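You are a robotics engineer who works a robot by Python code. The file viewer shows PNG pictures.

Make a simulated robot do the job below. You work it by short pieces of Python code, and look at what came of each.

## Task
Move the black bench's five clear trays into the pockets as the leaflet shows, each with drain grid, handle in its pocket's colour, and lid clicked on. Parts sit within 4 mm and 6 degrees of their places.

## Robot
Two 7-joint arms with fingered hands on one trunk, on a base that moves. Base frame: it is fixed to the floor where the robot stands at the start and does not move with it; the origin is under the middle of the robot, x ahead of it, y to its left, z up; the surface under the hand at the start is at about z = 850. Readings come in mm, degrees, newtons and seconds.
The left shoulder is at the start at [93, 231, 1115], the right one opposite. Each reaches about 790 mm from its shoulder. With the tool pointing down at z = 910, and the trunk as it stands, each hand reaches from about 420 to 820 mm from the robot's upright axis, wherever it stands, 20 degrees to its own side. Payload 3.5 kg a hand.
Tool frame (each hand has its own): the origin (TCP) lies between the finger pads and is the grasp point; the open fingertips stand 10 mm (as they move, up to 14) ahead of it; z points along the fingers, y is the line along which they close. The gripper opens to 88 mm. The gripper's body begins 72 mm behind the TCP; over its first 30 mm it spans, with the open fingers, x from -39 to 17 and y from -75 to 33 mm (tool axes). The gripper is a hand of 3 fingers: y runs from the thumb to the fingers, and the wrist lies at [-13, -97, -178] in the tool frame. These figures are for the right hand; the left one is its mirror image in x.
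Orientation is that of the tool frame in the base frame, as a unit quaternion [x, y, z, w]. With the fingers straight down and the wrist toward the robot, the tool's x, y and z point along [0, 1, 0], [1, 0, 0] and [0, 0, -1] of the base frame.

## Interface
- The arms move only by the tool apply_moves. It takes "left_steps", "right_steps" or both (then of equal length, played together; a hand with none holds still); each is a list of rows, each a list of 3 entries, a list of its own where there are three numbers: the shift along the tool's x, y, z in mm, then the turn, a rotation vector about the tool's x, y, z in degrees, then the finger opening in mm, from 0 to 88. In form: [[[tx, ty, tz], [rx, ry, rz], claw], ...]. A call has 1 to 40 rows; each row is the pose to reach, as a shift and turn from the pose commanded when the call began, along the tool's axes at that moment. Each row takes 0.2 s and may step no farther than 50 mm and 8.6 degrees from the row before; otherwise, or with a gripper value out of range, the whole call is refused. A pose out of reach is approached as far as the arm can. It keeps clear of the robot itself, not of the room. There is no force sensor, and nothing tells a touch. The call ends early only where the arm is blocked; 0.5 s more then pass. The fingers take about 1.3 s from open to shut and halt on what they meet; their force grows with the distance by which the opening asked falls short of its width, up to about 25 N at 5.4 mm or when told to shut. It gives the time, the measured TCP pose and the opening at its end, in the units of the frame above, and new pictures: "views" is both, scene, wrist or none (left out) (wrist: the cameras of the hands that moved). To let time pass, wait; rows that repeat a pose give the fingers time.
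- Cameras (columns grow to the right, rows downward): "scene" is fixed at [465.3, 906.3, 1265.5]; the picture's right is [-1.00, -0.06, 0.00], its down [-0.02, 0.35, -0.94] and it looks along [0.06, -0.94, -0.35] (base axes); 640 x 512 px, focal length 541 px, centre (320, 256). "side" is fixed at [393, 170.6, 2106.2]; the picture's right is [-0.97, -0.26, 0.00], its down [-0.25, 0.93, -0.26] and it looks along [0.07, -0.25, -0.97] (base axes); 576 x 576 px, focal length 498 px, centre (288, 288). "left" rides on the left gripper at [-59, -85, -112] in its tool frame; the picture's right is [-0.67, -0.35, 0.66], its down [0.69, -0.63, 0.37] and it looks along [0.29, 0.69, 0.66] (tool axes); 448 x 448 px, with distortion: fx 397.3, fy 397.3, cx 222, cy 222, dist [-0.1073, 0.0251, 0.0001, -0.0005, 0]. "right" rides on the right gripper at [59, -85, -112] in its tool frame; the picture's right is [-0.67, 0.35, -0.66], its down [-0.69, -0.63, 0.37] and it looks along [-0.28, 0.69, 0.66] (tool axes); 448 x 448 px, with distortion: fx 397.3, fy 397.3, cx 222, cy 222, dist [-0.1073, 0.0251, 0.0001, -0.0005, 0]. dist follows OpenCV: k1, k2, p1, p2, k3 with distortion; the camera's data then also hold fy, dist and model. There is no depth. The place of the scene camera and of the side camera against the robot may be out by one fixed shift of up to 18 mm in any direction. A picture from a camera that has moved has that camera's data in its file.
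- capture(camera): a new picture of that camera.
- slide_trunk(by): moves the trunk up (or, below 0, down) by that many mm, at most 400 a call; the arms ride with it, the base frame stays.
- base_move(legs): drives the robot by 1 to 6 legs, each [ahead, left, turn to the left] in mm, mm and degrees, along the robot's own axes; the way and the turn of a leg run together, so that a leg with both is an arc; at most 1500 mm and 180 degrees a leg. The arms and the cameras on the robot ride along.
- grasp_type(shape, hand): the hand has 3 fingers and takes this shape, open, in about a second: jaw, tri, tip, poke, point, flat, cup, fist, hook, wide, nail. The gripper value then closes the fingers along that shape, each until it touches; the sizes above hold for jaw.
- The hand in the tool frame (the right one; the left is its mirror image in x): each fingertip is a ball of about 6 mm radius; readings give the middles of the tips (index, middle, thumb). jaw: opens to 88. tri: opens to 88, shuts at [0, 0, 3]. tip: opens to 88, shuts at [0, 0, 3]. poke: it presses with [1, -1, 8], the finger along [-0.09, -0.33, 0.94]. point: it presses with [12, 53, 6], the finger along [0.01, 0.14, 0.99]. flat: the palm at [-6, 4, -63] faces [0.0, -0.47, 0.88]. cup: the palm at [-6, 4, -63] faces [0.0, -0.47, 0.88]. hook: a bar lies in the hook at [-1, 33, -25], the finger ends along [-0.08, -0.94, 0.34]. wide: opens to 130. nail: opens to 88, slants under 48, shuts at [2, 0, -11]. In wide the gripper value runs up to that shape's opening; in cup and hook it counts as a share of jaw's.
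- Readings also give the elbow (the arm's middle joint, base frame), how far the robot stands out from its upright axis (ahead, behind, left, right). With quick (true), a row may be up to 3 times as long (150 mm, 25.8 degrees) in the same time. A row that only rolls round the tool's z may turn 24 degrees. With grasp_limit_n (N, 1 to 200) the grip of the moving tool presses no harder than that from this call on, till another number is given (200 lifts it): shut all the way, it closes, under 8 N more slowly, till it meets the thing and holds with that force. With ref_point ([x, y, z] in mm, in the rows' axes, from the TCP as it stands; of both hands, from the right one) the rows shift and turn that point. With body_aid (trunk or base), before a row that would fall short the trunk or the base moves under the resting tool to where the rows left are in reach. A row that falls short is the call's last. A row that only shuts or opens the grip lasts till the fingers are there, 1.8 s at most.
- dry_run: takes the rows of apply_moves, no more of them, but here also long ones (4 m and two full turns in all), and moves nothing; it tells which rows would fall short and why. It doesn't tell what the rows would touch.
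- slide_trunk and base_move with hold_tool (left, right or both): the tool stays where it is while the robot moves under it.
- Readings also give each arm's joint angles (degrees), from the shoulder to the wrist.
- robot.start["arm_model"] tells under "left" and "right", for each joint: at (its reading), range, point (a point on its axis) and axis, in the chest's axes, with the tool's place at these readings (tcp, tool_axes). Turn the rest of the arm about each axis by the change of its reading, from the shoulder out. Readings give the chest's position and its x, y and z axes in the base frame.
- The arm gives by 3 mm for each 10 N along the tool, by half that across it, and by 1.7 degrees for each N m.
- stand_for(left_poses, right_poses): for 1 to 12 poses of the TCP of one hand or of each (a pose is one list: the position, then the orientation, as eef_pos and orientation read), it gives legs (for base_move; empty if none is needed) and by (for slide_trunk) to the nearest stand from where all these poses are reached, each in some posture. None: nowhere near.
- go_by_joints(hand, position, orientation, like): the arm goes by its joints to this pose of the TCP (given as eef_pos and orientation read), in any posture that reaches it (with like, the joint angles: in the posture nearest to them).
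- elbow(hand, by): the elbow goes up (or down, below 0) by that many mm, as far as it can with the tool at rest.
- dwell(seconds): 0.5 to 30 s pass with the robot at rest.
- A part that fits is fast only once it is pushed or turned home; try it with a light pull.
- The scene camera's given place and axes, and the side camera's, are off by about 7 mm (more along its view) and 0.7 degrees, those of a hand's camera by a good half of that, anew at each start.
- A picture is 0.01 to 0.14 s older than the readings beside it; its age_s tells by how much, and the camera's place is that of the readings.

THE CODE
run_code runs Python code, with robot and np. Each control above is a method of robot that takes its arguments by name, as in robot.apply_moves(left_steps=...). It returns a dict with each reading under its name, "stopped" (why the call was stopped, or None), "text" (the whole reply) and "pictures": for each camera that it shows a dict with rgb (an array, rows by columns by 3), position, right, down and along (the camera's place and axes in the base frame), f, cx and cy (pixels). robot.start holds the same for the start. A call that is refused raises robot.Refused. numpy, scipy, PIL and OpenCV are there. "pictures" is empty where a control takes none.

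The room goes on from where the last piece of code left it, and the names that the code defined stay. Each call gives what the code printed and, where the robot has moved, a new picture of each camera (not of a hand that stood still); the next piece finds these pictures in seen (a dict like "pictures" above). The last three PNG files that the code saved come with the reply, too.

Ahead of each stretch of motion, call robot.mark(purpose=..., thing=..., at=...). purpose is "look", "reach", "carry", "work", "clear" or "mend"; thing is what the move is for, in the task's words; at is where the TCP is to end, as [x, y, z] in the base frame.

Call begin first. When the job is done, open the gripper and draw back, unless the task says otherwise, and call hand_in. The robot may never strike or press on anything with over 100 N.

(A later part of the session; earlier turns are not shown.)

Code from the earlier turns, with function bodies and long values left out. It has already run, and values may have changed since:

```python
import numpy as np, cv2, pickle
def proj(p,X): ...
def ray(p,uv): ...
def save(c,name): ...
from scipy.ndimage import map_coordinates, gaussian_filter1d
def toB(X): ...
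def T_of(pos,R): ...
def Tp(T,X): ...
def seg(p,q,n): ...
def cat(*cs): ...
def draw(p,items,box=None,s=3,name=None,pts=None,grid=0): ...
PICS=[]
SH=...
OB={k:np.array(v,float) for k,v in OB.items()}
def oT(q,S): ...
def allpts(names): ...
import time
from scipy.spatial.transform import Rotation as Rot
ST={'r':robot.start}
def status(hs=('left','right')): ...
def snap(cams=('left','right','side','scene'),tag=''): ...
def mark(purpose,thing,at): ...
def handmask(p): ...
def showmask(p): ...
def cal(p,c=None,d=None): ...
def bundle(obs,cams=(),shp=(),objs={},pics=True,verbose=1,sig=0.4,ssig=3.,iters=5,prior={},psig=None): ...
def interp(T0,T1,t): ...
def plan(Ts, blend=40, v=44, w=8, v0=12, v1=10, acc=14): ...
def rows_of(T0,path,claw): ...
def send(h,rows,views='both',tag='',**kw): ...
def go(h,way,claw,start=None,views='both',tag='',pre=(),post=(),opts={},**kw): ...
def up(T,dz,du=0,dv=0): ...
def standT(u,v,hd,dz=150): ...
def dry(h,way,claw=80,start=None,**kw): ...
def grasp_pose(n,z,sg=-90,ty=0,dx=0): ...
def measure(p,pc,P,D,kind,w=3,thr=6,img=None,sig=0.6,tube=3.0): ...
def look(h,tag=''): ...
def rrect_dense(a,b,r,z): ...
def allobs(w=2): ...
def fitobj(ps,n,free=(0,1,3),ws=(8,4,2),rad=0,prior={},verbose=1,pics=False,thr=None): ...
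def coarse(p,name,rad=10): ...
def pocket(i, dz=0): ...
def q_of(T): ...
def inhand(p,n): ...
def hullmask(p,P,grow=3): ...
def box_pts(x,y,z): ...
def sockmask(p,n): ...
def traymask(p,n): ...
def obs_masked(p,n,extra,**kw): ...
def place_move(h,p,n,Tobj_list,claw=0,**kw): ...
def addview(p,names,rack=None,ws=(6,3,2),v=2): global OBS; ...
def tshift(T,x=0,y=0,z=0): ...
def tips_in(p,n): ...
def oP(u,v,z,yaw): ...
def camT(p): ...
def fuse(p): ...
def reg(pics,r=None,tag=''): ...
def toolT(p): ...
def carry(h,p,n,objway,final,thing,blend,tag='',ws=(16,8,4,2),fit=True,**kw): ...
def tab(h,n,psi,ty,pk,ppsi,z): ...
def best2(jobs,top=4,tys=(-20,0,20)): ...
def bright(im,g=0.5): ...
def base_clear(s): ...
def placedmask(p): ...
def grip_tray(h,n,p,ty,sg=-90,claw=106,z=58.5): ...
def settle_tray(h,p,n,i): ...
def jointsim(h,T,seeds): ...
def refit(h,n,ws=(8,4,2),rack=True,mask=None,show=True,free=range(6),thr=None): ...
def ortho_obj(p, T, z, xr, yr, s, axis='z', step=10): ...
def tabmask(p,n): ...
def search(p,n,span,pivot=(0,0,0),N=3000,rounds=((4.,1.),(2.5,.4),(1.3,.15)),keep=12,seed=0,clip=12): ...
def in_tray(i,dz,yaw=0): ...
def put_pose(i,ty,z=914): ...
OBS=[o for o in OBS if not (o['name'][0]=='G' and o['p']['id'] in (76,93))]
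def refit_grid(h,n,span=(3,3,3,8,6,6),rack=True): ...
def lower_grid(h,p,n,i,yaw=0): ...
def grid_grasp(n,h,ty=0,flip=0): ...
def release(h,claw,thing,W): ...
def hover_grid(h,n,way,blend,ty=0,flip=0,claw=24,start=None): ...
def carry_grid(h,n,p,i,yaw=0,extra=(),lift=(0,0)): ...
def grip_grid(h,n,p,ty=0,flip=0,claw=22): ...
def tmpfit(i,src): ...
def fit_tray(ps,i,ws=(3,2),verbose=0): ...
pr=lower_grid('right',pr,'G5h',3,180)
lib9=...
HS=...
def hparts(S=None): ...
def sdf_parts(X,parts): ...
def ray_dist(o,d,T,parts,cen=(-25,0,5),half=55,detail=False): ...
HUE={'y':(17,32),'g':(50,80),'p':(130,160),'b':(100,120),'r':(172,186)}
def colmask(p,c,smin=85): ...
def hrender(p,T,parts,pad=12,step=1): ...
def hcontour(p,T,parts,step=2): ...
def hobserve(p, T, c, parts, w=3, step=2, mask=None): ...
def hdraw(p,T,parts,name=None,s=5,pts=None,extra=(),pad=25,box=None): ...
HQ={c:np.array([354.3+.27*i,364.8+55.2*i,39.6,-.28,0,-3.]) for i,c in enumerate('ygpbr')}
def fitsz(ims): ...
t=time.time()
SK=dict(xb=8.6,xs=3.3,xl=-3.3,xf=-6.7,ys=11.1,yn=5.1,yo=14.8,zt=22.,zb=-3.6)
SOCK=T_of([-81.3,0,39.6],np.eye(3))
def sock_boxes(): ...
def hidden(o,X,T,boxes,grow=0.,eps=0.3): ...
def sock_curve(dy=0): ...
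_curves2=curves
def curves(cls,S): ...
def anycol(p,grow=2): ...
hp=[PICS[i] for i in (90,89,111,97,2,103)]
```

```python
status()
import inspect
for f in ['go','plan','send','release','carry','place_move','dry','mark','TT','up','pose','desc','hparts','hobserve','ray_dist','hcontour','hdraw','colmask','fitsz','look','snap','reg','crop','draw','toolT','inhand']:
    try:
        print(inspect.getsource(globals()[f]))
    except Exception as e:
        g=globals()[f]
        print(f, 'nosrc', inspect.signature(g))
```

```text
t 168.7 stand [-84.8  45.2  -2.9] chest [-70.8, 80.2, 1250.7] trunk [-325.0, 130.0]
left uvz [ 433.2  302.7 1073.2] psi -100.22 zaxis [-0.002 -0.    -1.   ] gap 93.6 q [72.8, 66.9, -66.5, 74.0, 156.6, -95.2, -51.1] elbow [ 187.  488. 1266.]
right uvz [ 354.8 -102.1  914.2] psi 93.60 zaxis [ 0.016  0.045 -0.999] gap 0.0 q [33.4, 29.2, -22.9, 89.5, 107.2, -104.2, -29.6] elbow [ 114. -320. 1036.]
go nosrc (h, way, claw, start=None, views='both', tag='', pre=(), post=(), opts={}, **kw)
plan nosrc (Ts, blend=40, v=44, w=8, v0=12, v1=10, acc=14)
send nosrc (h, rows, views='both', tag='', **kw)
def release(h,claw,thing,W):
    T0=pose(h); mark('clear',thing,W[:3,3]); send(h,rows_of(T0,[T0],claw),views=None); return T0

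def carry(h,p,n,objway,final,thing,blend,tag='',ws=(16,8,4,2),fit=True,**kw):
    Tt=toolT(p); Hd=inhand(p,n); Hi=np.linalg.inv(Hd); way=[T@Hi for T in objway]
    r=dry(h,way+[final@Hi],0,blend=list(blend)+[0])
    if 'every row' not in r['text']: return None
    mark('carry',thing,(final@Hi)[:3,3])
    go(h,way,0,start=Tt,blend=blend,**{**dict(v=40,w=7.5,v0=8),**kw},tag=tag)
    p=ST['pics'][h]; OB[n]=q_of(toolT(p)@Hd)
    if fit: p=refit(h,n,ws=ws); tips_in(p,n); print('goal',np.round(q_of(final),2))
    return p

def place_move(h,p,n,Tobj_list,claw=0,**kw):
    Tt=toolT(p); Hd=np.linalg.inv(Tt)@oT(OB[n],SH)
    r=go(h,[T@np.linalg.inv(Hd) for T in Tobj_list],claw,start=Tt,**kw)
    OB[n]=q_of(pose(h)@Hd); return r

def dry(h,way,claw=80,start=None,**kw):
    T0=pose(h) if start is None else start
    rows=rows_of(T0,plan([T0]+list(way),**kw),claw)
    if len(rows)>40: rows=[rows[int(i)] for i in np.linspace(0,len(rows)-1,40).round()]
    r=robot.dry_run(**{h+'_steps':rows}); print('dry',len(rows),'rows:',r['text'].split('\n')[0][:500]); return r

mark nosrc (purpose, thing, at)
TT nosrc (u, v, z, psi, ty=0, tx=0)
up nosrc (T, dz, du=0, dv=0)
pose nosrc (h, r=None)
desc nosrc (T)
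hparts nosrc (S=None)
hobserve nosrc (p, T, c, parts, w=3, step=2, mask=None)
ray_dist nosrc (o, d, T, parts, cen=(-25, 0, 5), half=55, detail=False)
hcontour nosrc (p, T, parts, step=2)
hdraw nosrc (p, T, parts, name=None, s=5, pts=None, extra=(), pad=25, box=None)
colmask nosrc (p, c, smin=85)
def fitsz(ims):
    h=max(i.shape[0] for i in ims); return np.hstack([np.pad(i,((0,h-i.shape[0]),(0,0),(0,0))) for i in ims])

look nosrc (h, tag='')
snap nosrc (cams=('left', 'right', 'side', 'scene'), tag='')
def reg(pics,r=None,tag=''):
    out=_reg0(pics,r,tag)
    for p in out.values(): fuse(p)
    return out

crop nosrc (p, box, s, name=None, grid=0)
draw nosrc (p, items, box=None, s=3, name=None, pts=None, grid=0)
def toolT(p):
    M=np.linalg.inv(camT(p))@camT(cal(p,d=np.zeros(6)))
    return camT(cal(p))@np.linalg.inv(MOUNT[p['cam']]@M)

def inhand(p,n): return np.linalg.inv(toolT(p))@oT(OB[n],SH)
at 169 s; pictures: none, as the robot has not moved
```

```python
ps=snap()
print(type(ps), list(ps.keys()) if isinstance(ps,dict) else len(ps))
from PIL import Image
P=ST['pics']; print(P.keys())
Image.fromarray(fitsz([ps['scene']['rgb'],ps['side']['rgb']])).save('a.png')
Image.fromarray(fitsz([ps['left']['rgb'],ps['right']['rgb']])).resize((1792,896),Image.LANCZOS).save('b.png')
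print(HS); print(HQ); print(SK,SOCK); print(SH); print({k:np.round(v,2).tolist() for k,v in OB.items()}); print(len(PICS))
for pt in hparts(): print(pt)
```

```text
<class 'dict'> ['left', 'right', 'side', 'scene']
dict_keys(['scene', 'right'])
{'hx': 2.2, 'hy': 9.7, 'hz': 26.0, 'nx': 9.0, 'ny': 3.7, 'nz0': 0.0, 'px': 13.0, 'py': 9.0, 'pz0': 2.0, 'ax1': 48.0, 'ay': 11.0, 'az0': 11.0, 'az1': 26.0, 'ar': 2.5, 'gx': -45.0, 'gz': -4.0, 'ga': 8.0, 'gy': 11.5, 'gl': 30.0, 'gr': 4.0, 'gt': 5.0}
{'y': array([354.3 , 364.8 ,  39.6 ,  -0.28,   0.  ,  -3.  ]), 'g': array([354.57, 420.  ,  39.6 ,  -0.28,   0.  ,  -3.  ]), 'p': array([354.84, 475.2 ,  39.6 ,  -0.28,   0.  ,  -3.  ]), 'b': array([355.11, 530.4 ,  39.6 ,  -0.28,   0.  ,  -3.  ]), 'r': array([355.38, 585.6 ,  39.6 ,  -0.28,   0.  ,  -3.  ])}
{'xb': 8.6, 'xs': 3.3, 'xl': -3.3, 'xf': -6.7, 'ys': 11.1, 'yn': 5.1, 'yo': 14.8, 'zt': 22.0, 'zb': -3.6} [[  1.    0.    0.  -81.3]
 [  0.    1.    0.    0. ]
 [  0.    0.    1.   39.6]
 [  0.    0.    0.    1. ]]
{'zb': 849.2504530338676, 'ta': 72.3946635788978, 'tb': 42.514029421542894, 'tr': 11.465335159202892, 'tH': 70.11739551892751, 'ba': 67.84589878238437, 'bb': 37.976643171837765, 'br': 11.587700834211384, 'bz': 1.5, 'la': 74.95477511346269, 'lb': 44.85558960574781, 'lr': 13.338022045660818, 'lz': 7.333625637432341, 'ga': 63.97568294649859, 'gb': 34.04816305603747, 'gz': 8.066556279148461, 'rp': 109.93264838924621, 'rw': 41.473993316325235, 'rl': 71.65302875265493, 'rt': 11.282987558539611, 'rH': 26.85080081959871, 'rh': 17.981508814805363, 'ro': 288.6210457365613, 'lx0': 89.09659742788676, 'lx1': 135.9085167995956, 'lw': 48.867258797133374, 'sp': 54.79448016179107}
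{'T1': [751.58, 405.11, 0.0, 168.51], 'T2': [717.32, 142.76, 0.0, -0.39], 'T3': [527.79, 57.06, 0.0, 87.48], 'T4': [665.9, -519.7, 0.0, -3.12], 'T5': [378.89, -475.58, 0.0, 107.68], 'L1': [494.94, 491.82, 0.0, -0.23], 'L2': [570.42, 343.69, 0.0, 92.89], 'L3': [745.69, 270.49, 0.0, 1.72], 'L4': [530.26, -260.79, 0.0, 89.73], 'L5': [826.34, -555.89, 0.0, 89.28], 'G1': [538.2, 195.25, 0.0, -0.06, 0.0, 0.0], 'G2': [691.38, 33.26, 0.0, 0.62, 0.0, 0.0], 'G3': [543.64, -103.14, 0.0, -13.54, 0.0, 0.0], 'G4': [516.81, -516.53, 0.0, 90.18], 'G5': [248.36, -490.87, 0.0, 89.64, 0.0, 0.0], 'R': [359.85, 5.72, 0.0, -0.28], 'T2h': [360.22, 7.41, 18.3, -0.34, 0.02, 0.06], 'Tp2': [361.02, 7.25, 17.98, -0.53, 0.0, 0.0], 'T1h': [360.36, 225.05, 18.56, -0.86, -0.28, -0.38], 'Tp0': [360.95, 227.2, 17.98, -0.33, 0.0, 0.0], 'T3h': [359.51, 116.03, 17.69, 0.63, -0.01, 0.09], 'Tp1': [359.0, 117.24, 17.98, -0.57, 0.0, 0.0], 'T5h': [358.88, -103.64, 17.09, -0.66, -0.18, 0.07], 'Tp3': [359.29, -103.2, 17.98, -0.32, 0.0, 0.0], 'T4h': [358.44, -214.55, 18.93, -0.43, 0.04, -0.24], 'Tp4': [357.18, -213.25, 17.98, -0.51, 0.0, 0.0], 'G4h': [357.71, -213.27, 21.44, -179.86, 0.24, -0.15], 'G1h': [359.52, 115.99, 21.52, 0.45, -0.4, -0.29], 'G2h': [360.27, 225.33, 21.3, -3.1, 0.3, 0.49], 'G3h': [355.28, 7.48, 19.58, -0.59, 1.24, -0.83], 'Tx14': [717.19, 142.83, 0.13, -0.4, 0.02, 0.06], 'Tx64': [665.84, -519.7, 0.03, -3.08, 0.02, 0.04], 'Tx66': [666.29, -521.36, 0.57, -3.4, 0.12, -0.11], 'Tx59': [358.79, -103.87, 17.1, -0.65, -0.17, 0.07], 'Tx41': [359.14, 115.65, 17.72, 0.64, -0.02, 0.06], 'Tx23': [361.16, 7.64, 18.12, -0.26, 0.04, 0.03], 'Tx35': [526.18, 57.16, -0.89, 87.88, -0.09, -0.03], 'Tx113': [359.6, 224.97, 21.49, -1.3, 1.49, -0.68], 'Tx13': [717.19, 142.83, 0.13, -0.4, 0.02, 0.06], 'G5h': [358.54, -102.49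, 22.04, 179.95, 0.31, -0.12], 'S': [352.87, 365.63, 39.55, -0.26, 0.0, 0.0]}
140
(array([ 0.,  0., 13.]), array([[1., 0., 0.],
       [0., 1., 0.],
       [0., 0., 1.]]), array([ 2.2,  9.7, 13. ]), 0.9)
(array([-5.,  0., 13.]), array([[1., 0., 0.],
       [0., 1., 0.],
       [0., 0., 1.]]), array([ 5. ,  3.7, 13. ]), 0.6)
(array([-11.,   0.,  13.]), array([[1., 0., 0.],
       [0., 1., 0.],
       [0., 0., 1.]]), array([ 2.,  9., 11.]), 1.0)
(array([-28.5,   0. ,  18.5]), array([[1., 0., 0.],
       [0., 1., 0.],
       [0., 0., 1.]]), array([19.5, 11. ,  7.5]), 2.5)
(array([-45.,   0.,  -4.]), array([[ 0.9961947 ,  0.        ,  0.08715574],
       [ 0.        ,  1.        ,  0.        ],
       [-0.08715574,  0.        ,  0.9961947 ]]), array([ 8. , 11.5, 30. ]), 4.0)
at 169 s; pictures: a.png, b.png
```

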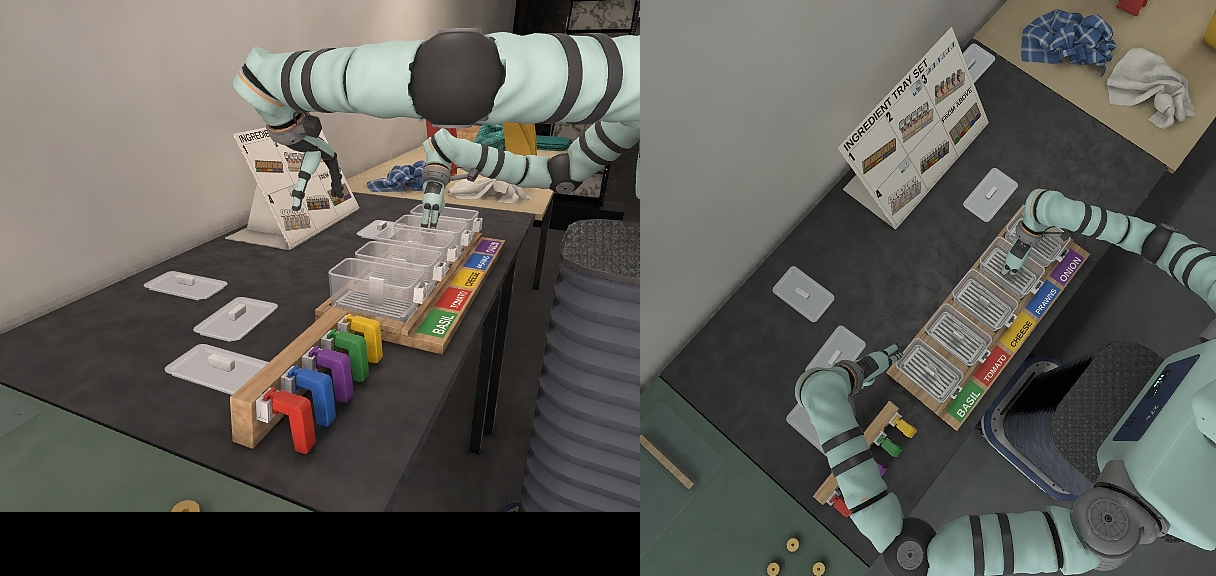

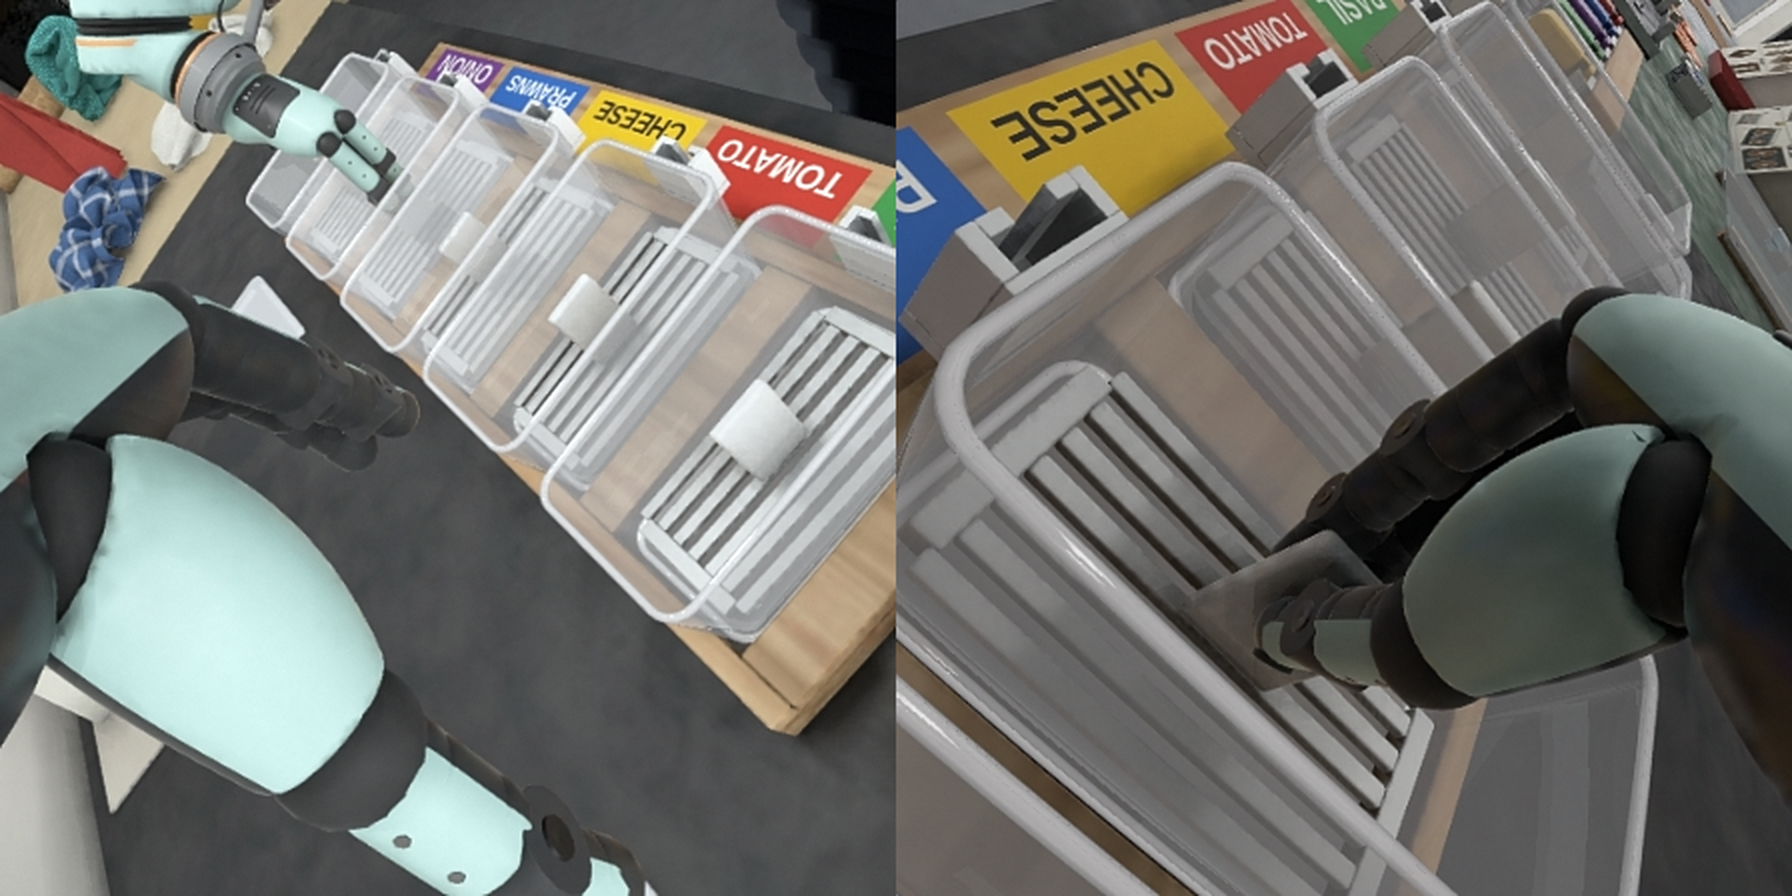

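```python
import dis,sys
print(sys.version)
def brief(f):
    out=[]
    for i in dis.get_instructions(f):
        o=i.opname
        if o in('RESUME','PUSH_NULL','PRECALL','CACHE','NOP','COPY_FREE_VARS','MAKE_CELL','EXTENDED_ARG'): continue
        if o.startswith('LOAD') : out.append(str(i.argval) if not hasattr(i.argval,'co_code') else '<code>')
        elif o.startswith('STORE'): out.append('=>'+str(i.argval)+';')
        elif o=='BINARY_OP': out.append(i.argrepr)
        elif o.startswith('CALL'): out.append('call%s'%(i.arg if i.arg is not None else ''))
        elif o=='COMPARE_OP': out.append(str(i.argrepr))
        else: out.append(o.lower()[:9]+(str(i.arg) if o.startswith('BUILD') else ''))
    return ' '.join(out)
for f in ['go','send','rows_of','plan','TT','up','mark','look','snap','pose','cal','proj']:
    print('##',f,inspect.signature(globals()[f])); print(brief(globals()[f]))
```

```text
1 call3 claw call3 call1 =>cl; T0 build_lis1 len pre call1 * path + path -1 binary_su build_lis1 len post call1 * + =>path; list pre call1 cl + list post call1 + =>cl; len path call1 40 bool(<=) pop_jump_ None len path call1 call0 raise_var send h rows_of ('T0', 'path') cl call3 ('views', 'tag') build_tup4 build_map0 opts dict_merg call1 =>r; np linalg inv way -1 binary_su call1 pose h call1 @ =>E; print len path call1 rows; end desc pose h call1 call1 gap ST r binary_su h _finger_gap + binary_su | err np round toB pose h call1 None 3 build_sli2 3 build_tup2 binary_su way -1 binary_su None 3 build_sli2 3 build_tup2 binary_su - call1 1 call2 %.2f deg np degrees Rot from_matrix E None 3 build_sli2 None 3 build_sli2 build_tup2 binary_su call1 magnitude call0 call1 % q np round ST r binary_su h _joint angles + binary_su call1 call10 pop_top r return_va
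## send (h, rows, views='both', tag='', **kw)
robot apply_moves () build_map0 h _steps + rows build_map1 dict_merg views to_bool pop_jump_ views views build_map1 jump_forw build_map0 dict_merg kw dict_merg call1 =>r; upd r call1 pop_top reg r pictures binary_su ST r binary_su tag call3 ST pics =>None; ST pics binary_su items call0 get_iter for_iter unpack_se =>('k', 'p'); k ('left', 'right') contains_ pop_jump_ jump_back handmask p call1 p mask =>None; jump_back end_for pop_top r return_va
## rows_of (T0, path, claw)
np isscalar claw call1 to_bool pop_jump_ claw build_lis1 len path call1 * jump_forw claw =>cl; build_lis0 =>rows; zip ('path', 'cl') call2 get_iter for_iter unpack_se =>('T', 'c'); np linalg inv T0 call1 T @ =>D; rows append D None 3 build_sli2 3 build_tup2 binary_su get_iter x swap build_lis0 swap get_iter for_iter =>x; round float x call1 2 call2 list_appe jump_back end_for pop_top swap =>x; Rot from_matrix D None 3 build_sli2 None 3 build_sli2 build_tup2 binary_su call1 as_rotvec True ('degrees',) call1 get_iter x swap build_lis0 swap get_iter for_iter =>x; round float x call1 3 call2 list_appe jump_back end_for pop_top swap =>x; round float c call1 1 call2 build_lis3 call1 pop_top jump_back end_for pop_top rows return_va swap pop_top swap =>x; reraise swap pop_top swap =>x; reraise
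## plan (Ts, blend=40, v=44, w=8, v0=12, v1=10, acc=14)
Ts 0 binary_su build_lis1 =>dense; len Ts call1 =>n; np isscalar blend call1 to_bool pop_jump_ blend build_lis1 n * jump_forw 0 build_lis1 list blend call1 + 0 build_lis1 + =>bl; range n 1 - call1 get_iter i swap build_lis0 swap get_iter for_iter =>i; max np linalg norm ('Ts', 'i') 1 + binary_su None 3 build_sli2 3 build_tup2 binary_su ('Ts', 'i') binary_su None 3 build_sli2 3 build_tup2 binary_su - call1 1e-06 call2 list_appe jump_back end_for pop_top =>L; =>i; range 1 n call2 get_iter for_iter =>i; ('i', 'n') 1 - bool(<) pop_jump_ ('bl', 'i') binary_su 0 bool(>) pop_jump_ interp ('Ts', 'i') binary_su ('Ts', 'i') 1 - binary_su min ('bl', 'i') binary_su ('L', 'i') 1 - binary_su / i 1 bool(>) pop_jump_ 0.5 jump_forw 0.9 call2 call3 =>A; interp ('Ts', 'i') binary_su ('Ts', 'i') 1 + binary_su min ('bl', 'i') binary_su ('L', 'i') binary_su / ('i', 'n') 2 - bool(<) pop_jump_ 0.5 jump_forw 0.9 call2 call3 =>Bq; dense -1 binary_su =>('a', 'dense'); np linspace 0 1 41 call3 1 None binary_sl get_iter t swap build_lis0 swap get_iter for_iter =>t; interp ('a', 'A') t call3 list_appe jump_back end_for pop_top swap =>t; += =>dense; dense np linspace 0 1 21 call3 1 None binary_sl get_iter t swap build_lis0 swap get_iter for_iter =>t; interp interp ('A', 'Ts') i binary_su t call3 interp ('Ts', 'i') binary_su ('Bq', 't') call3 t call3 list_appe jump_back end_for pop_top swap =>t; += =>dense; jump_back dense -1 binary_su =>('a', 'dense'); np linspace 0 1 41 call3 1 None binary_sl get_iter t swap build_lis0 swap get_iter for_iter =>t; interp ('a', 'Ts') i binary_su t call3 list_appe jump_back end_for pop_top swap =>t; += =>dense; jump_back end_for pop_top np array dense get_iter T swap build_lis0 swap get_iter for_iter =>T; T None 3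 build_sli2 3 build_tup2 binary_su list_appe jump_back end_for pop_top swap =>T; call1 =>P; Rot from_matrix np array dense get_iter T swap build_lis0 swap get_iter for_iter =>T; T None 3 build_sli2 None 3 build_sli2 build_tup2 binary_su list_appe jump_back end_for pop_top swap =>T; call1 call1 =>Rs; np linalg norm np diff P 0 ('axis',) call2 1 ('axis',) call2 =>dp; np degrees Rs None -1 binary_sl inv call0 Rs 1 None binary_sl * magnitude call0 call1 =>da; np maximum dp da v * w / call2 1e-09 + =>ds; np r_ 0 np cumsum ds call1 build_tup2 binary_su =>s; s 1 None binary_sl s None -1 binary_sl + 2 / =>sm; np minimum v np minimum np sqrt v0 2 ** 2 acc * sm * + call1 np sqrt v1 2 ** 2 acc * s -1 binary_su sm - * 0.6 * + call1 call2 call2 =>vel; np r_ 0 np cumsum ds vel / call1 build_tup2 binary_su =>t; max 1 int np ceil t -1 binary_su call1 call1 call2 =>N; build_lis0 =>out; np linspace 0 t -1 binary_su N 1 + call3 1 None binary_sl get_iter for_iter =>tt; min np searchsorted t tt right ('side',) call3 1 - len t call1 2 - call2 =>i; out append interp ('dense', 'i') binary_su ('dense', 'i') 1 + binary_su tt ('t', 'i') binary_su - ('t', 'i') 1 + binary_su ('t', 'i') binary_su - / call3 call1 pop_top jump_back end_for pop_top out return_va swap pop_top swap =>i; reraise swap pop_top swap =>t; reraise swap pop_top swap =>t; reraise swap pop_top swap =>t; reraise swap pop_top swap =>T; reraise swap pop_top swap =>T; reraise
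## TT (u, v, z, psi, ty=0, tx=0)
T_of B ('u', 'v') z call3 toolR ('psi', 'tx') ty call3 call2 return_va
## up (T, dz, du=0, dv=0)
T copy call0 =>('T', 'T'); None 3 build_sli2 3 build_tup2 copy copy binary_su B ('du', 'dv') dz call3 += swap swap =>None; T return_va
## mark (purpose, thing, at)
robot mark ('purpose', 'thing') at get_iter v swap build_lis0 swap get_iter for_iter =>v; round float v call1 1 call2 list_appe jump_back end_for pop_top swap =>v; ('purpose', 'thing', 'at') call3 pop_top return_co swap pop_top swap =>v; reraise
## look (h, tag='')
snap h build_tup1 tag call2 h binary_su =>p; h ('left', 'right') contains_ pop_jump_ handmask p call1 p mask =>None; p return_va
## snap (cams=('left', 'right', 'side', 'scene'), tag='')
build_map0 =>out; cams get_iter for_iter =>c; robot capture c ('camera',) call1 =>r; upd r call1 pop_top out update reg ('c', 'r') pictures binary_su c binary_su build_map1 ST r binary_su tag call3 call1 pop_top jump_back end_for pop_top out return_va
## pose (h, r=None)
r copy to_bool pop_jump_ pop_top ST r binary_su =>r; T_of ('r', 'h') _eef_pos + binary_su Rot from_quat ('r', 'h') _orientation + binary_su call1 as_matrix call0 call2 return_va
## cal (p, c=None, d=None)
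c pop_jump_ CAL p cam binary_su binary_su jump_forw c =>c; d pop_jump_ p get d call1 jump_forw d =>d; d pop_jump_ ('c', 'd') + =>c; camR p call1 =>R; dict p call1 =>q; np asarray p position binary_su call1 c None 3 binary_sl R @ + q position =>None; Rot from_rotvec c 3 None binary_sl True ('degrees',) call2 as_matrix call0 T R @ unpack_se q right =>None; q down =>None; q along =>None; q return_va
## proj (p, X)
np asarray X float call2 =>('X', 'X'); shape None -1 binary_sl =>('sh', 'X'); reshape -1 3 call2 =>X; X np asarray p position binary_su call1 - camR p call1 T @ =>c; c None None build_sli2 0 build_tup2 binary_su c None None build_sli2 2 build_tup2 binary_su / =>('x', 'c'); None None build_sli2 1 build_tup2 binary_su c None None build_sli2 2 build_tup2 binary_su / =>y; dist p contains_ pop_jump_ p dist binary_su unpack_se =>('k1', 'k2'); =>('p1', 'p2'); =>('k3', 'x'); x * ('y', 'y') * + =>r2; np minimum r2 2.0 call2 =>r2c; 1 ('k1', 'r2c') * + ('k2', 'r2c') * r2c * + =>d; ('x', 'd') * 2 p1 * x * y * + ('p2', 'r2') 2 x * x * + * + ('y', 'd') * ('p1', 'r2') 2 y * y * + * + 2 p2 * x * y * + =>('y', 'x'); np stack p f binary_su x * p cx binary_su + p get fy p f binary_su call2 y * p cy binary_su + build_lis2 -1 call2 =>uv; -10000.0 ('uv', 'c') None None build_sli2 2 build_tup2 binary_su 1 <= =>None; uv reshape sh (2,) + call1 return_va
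at 169 s; pictures: none, as the robot has not moved
```

```python
print(brief(go)[:900]); print()
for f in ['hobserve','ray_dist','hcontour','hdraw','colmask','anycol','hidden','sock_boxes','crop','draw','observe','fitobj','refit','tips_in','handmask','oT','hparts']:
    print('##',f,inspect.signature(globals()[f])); 
for f in ['hobserve','ray_dist','hcontour','hdraw','colmask','hidden','sock_boxes']:
    print('##',f); print(brief(globals()[f]))
```

```text
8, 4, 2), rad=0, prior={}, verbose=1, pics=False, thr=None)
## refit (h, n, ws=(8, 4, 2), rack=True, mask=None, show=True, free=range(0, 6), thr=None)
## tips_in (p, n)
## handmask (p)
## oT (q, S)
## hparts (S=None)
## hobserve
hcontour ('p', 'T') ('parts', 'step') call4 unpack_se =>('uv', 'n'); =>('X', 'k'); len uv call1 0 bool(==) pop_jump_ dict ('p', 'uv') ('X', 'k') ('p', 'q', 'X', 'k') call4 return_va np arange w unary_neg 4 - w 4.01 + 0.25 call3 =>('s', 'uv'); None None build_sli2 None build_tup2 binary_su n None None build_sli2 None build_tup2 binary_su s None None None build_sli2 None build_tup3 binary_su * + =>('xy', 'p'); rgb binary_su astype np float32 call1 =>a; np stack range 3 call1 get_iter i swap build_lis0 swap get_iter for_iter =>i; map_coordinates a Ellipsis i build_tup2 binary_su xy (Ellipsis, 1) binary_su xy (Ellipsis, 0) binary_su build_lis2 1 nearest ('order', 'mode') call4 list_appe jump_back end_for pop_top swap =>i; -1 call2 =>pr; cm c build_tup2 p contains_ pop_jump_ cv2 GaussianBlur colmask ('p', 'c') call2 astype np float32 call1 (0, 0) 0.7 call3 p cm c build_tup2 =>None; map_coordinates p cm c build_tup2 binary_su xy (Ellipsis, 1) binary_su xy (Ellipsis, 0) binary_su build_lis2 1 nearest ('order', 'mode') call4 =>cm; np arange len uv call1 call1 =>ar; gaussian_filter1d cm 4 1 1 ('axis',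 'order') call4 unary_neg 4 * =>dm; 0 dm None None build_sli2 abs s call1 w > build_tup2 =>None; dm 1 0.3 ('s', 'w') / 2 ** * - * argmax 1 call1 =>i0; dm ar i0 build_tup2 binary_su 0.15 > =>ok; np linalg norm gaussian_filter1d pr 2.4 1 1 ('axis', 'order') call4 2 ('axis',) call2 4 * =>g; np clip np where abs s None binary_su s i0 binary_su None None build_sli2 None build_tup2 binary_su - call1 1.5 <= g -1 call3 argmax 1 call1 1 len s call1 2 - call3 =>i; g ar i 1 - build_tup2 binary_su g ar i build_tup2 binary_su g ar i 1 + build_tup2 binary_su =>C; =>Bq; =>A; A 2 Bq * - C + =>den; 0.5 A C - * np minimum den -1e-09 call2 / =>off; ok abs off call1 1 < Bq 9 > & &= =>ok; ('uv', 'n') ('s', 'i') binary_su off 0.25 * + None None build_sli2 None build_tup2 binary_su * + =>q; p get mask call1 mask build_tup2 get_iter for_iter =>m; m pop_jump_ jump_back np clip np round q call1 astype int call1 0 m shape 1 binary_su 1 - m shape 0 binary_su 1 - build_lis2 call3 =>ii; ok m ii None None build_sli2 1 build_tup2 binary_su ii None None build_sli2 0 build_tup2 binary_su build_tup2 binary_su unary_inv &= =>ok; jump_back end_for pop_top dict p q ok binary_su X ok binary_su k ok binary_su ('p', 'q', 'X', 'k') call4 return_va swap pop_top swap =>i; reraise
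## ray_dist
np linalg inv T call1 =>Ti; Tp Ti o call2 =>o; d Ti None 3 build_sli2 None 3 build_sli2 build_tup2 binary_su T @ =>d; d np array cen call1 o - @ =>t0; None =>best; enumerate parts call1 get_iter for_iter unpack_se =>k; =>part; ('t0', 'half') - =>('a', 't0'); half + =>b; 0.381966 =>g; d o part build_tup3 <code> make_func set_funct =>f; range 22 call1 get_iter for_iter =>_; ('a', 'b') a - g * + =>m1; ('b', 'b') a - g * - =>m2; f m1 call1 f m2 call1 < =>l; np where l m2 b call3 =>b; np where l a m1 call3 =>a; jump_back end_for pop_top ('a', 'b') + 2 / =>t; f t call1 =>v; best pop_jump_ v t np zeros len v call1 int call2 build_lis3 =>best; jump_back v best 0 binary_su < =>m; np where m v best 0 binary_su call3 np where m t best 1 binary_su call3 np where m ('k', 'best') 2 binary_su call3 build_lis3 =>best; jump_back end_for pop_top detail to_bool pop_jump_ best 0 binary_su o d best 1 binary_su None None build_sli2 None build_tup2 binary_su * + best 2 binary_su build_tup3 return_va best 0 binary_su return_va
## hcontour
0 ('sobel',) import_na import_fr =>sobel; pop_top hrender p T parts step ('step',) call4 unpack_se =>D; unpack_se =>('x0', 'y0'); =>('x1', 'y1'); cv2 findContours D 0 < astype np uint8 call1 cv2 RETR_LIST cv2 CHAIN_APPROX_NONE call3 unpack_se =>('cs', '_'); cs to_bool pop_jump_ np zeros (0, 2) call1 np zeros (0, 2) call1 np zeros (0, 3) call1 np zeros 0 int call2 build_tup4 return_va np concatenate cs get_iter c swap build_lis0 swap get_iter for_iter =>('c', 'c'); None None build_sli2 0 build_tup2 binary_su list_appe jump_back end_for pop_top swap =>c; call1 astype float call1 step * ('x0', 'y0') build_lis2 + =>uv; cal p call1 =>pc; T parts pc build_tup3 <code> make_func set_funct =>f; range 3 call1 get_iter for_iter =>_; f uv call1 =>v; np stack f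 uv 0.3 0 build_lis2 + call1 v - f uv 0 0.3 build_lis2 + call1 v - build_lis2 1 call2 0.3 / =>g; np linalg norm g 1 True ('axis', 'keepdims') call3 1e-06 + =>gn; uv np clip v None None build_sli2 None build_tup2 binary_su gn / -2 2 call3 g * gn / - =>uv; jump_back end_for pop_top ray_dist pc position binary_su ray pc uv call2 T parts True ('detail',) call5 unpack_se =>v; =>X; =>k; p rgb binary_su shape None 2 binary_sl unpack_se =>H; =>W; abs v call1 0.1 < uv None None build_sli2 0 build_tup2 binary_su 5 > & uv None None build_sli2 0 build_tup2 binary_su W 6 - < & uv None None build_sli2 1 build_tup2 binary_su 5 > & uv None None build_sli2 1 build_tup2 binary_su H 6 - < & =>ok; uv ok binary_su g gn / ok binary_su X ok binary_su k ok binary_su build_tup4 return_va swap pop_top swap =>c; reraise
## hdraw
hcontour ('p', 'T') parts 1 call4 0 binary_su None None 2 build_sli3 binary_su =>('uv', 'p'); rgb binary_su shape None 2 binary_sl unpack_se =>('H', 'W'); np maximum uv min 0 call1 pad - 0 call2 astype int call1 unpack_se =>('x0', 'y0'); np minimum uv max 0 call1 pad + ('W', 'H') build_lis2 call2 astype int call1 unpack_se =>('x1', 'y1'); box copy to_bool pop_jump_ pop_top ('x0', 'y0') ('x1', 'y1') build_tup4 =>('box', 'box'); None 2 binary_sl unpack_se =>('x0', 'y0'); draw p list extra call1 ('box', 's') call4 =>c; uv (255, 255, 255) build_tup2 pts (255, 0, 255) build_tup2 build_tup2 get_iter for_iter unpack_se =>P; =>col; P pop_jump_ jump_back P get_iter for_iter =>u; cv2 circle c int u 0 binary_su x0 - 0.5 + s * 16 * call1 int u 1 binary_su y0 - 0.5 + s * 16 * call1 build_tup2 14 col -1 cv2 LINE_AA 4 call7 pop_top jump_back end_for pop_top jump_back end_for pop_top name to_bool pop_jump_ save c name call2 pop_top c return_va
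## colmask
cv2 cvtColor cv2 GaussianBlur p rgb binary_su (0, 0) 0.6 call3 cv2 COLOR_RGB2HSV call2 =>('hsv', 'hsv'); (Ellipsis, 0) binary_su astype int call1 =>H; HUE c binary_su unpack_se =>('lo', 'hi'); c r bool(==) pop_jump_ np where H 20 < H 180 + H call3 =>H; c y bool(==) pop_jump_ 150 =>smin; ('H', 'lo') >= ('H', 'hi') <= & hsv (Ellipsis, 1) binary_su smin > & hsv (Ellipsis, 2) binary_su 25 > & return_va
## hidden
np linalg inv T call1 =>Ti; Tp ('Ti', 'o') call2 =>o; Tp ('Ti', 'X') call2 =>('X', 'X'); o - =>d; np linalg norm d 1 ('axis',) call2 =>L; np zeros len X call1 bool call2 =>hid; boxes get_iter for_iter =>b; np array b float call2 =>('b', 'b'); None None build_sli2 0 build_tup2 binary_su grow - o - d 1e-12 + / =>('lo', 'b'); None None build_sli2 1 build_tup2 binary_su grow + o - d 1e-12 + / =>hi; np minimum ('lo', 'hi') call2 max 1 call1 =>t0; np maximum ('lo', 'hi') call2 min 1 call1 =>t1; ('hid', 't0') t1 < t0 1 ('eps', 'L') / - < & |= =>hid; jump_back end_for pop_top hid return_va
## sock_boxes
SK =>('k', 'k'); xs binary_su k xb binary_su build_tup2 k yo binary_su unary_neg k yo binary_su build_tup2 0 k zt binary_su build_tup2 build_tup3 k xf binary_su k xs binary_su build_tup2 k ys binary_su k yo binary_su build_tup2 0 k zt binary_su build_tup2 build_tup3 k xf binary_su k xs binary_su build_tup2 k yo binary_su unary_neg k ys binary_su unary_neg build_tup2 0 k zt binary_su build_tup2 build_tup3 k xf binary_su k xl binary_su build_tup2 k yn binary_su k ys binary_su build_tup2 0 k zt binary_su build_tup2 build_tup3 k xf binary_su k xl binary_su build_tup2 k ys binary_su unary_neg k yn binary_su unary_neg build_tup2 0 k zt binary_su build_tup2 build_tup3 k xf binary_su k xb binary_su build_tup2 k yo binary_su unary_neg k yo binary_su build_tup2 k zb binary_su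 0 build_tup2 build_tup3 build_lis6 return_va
at 169 s; pictures: none, as the robot has not moved
```

```python
print(brief(go)[:700])
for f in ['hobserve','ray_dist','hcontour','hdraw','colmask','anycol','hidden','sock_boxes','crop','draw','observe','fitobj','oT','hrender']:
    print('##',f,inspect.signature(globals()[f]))
print(brief(hparts))
ims=[]
for i in (90,89,111,97,103,2):
    p=PICS[i]; print(i,p['cam'],p.get('tag'),np.round(toB(p['position'])))
    ims.append(cv2.resize(p['rgb'],(560,int(560*p['rgb'].shape[0]/p['rgb'].shape[1]))))
Image.fromarray(np.vstack([fitsz(ims[:3]),fitsz(ims[3:])])).save('a.png')
```

```text
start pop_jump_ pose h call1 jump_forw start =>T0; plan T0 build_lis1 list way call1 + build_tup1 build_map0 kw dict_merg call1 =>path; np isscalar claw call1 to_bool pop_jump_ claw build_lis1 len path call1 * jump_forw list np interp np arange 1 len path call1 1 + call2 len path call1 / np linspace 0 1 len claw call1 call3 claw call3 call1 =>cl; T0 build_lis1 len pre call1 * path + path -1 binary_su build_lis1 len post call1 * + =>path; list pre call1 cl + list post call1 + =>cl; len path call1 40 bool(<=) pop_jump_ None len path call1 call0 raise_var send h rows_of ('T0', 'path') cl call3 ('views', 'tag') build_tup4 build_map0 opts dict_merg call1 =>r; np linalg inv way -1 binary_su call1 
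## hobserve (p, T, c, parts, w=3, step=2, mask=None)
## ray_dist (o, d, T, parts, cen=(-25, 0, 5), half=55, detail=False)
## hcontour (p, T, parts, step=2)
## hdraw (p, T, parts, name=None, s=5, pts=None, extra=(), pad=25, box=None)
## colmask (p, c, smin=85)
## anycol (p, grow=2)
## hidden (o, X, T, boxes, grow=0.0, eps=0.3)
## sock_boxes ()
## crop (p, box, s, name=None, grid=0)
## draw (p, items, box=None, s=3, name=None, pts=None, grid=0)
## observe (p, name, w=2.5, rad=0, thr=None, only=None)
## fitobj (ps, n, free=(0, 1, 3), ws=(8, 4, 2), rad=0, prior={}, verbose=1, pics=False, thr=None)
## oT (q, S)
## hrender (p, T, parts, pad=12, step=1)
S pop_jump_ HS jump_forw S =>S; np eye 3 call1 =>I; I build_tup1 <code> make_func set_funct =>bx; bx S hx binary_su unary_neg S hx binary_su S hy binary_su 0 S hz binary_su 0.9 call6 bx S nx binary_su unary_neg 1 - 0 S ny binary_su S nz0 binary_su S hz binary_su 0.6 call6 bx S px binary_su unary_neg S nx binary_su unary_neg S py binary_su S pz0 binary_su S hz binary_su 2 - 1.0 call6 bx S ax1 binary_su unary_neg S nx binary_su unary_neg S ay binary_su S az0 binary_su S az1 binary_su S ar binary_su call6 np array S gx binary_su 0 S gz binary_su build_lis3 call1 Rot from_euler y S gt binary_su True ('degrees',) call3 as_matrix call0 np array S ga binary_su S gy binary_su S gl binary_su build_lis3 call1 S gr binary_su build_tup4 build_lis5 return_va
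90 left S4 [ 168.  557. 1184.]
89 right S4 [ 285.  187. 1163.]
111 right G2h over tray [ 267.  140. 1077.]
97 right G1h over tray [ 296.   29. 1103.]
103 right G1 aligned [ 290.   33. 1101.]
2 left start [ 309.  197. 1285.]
at 169 s; pictures: a.png
```

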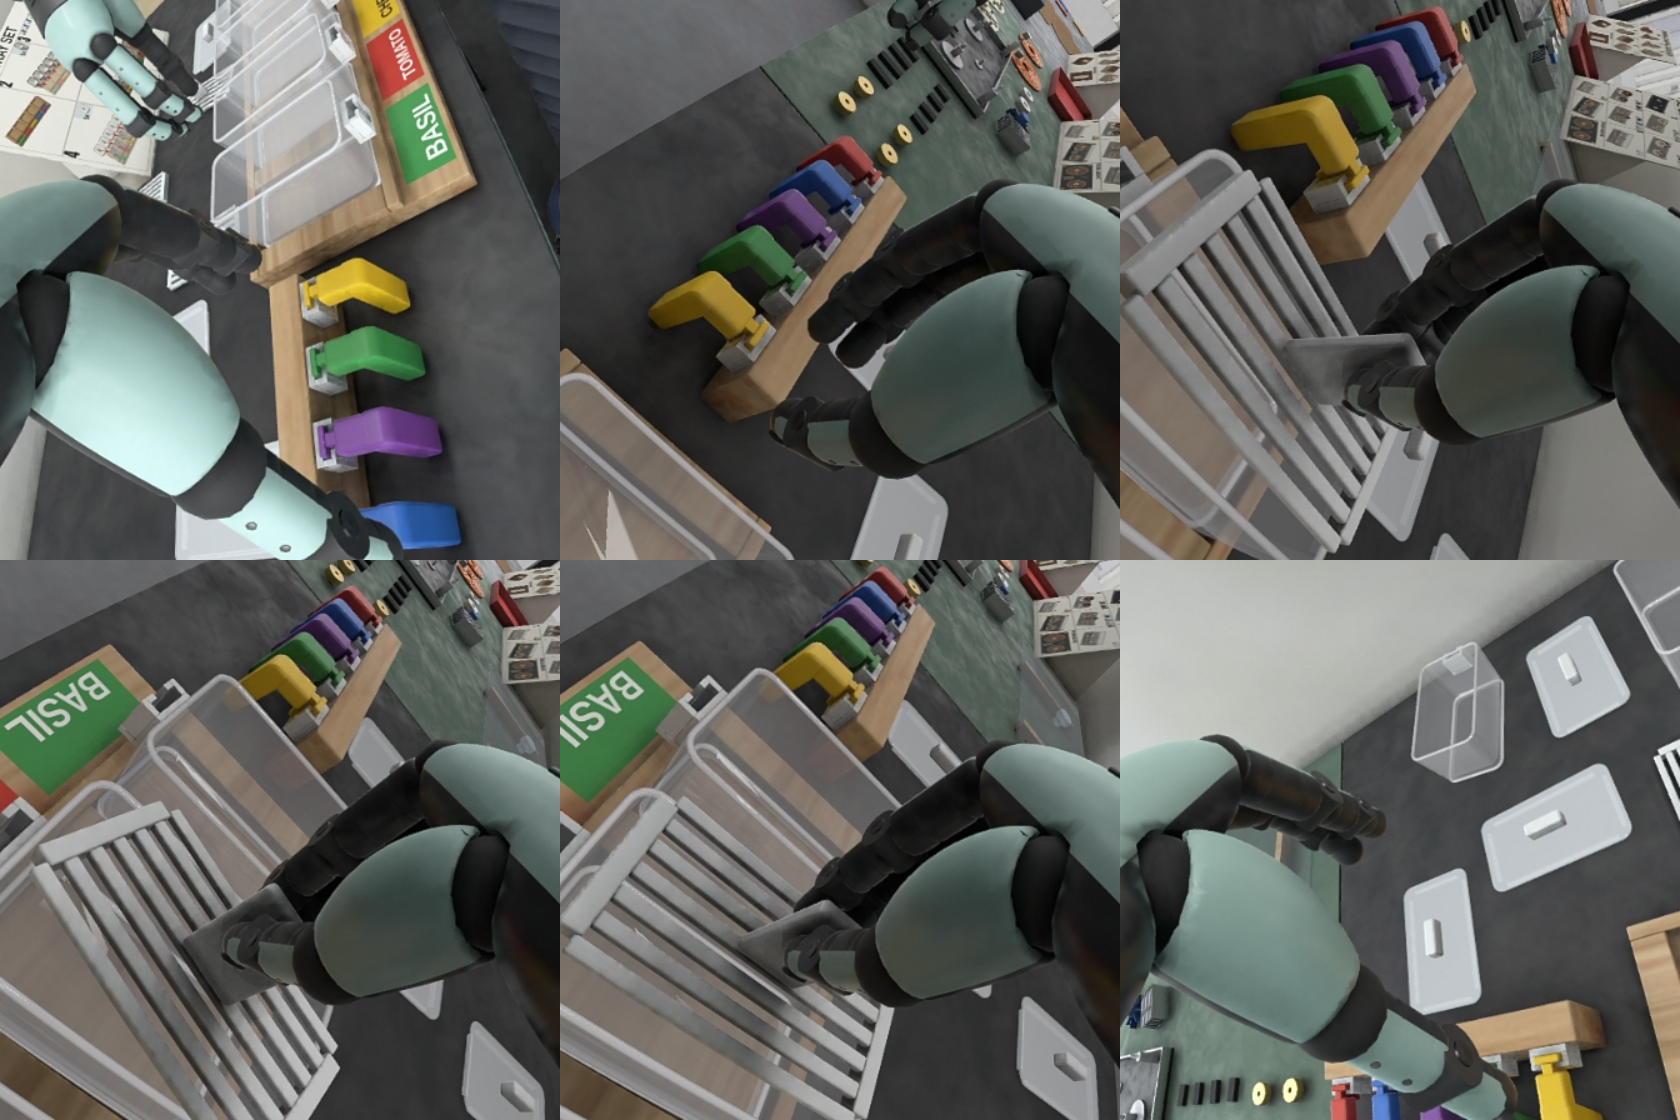

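```python
from scipy.optimize import least_squares
COLS='ygpbr'
TS0=oT(OB['S'],SH)
def railsock(j): return TS0@T_of([0,SH['sp']*j,0],np.eye(3))
for j,c in enumerate(COLS):
    q=q_of(railsock(j)); HQ[c]=np.r_[q[:4],0,-3.0]
print(HQ)
def hobs(p,c,T,parts,w,socks=(),others=(),extra=None):
    pc=cal(p); o=hobserve(p,T,c,parts,w=w,mask=extra)
    if len(o['q'])==0: return o
    ok=np.ones(len(o['q']),bool)
    Xw=Tp(T,o['X'])
    for Ts in socks: ok&=~hidden(pc['position'],Xw,Ts,sock_boxes(),grow=0.8)
    d=ray(pc,o['q'])
    for To in others:
        v,Xo,_=ray_dist(pc['position'],d,To,parts,detail=True)
        ok&=~((v<1.5)&(np.linalg.norm(Tp(To,Xo)-pc['position'],axis=1)<np.linalg.norm(Xw-pc['position'],axis=1)))
    return dict(p=p,q=o['q'][ok],X=o['X'][ok],k=o['k'][ok],c=c,d=d[ok],o=pc['position'])
HP=[(90,'ygp'),(89,'ygpb'),(111,'ygp'),(97,'y'),(103,'y')]
sc=[i for i,p in enumerate(PICS) if p['cam']=='scene'][-1]; print(sc)
HP.append((sc,'ygpbr'))
def gather(w):
    parts=hparts(); O=[]
    for i,cs in HP:
        p=PICS[i]
        for c in cs:
            j=COLS.index(c)
            ex=traymask(p,'Tp0') if False else None
            o=hobs(p,c,oT(HQ[c],SH),parts,w,socks=[railsock(k) for k in range(5)],others=[oT(HQ[k],SH) for k in COLS if k!=c and abs(COLS.index(k)-j)==1])
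            if len(o['q']): o['i']=i; O.append(o)
    return O
O=gather(5); print([(o['i'],o['c'],len(o['q'])) for o in O])
ims=[]
for i,c in [(90,'y'),(90,'g'),(89,'y'),(111,'y')]:
    o=[o for o in O if o['i']==i and o['c']==c][0]
    ims.append(np.array(hdraw(PICS[i],oT(HQ[c],SH),hparts(),s=6,pts=o['q'],pad=12)))
Image.fromarray(np.vstack([np.pad(x,((0,0),(0,1800-x.shape[1]),(0,0))) for x in (fitsz(ims[:2]),fitsz(ims[2:]))])).save('a.png')
```

```text
{'y': array([352.87079535, 365.62662462,  39.54956625,  -0.26401393,   0.        ,  -3.        ]), 'g': array([353.12328262, 420.42052306,  39.54956625,  -0.26401393,   0.        ,  -3.        ]), 'p': array([353.37576989, 475.21442151,  39.54956625,  -0.26401393,   0.        ,  -3.        ]), 'b': array([353.62825715, 530.00831995,  39.54956625,  -0.26401393,   0.        ,  -3.        ]), 'r': array([353.88074442, 584.80221839,  39.54956625,  -0.26401393,   0.        ,  -3.        ])}
139
[(90, 'y', 81), (90, 'g', 96), (90, 'p', 100), (89, 'y', 69), (89, 'g', 54), (89, 'p', 38), (89, 'b', 56), (111, 'y', 102), (111, 'g', 39), (111, 'p', 55), (97, 'y', 40), (103, 'y', 35), (139, 'y', 47), (139, 'g', 52), (139, 'p', 52), (139, 'b', 70), (139, 'r', 64)]
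at 169 s; pictures: a.png
```

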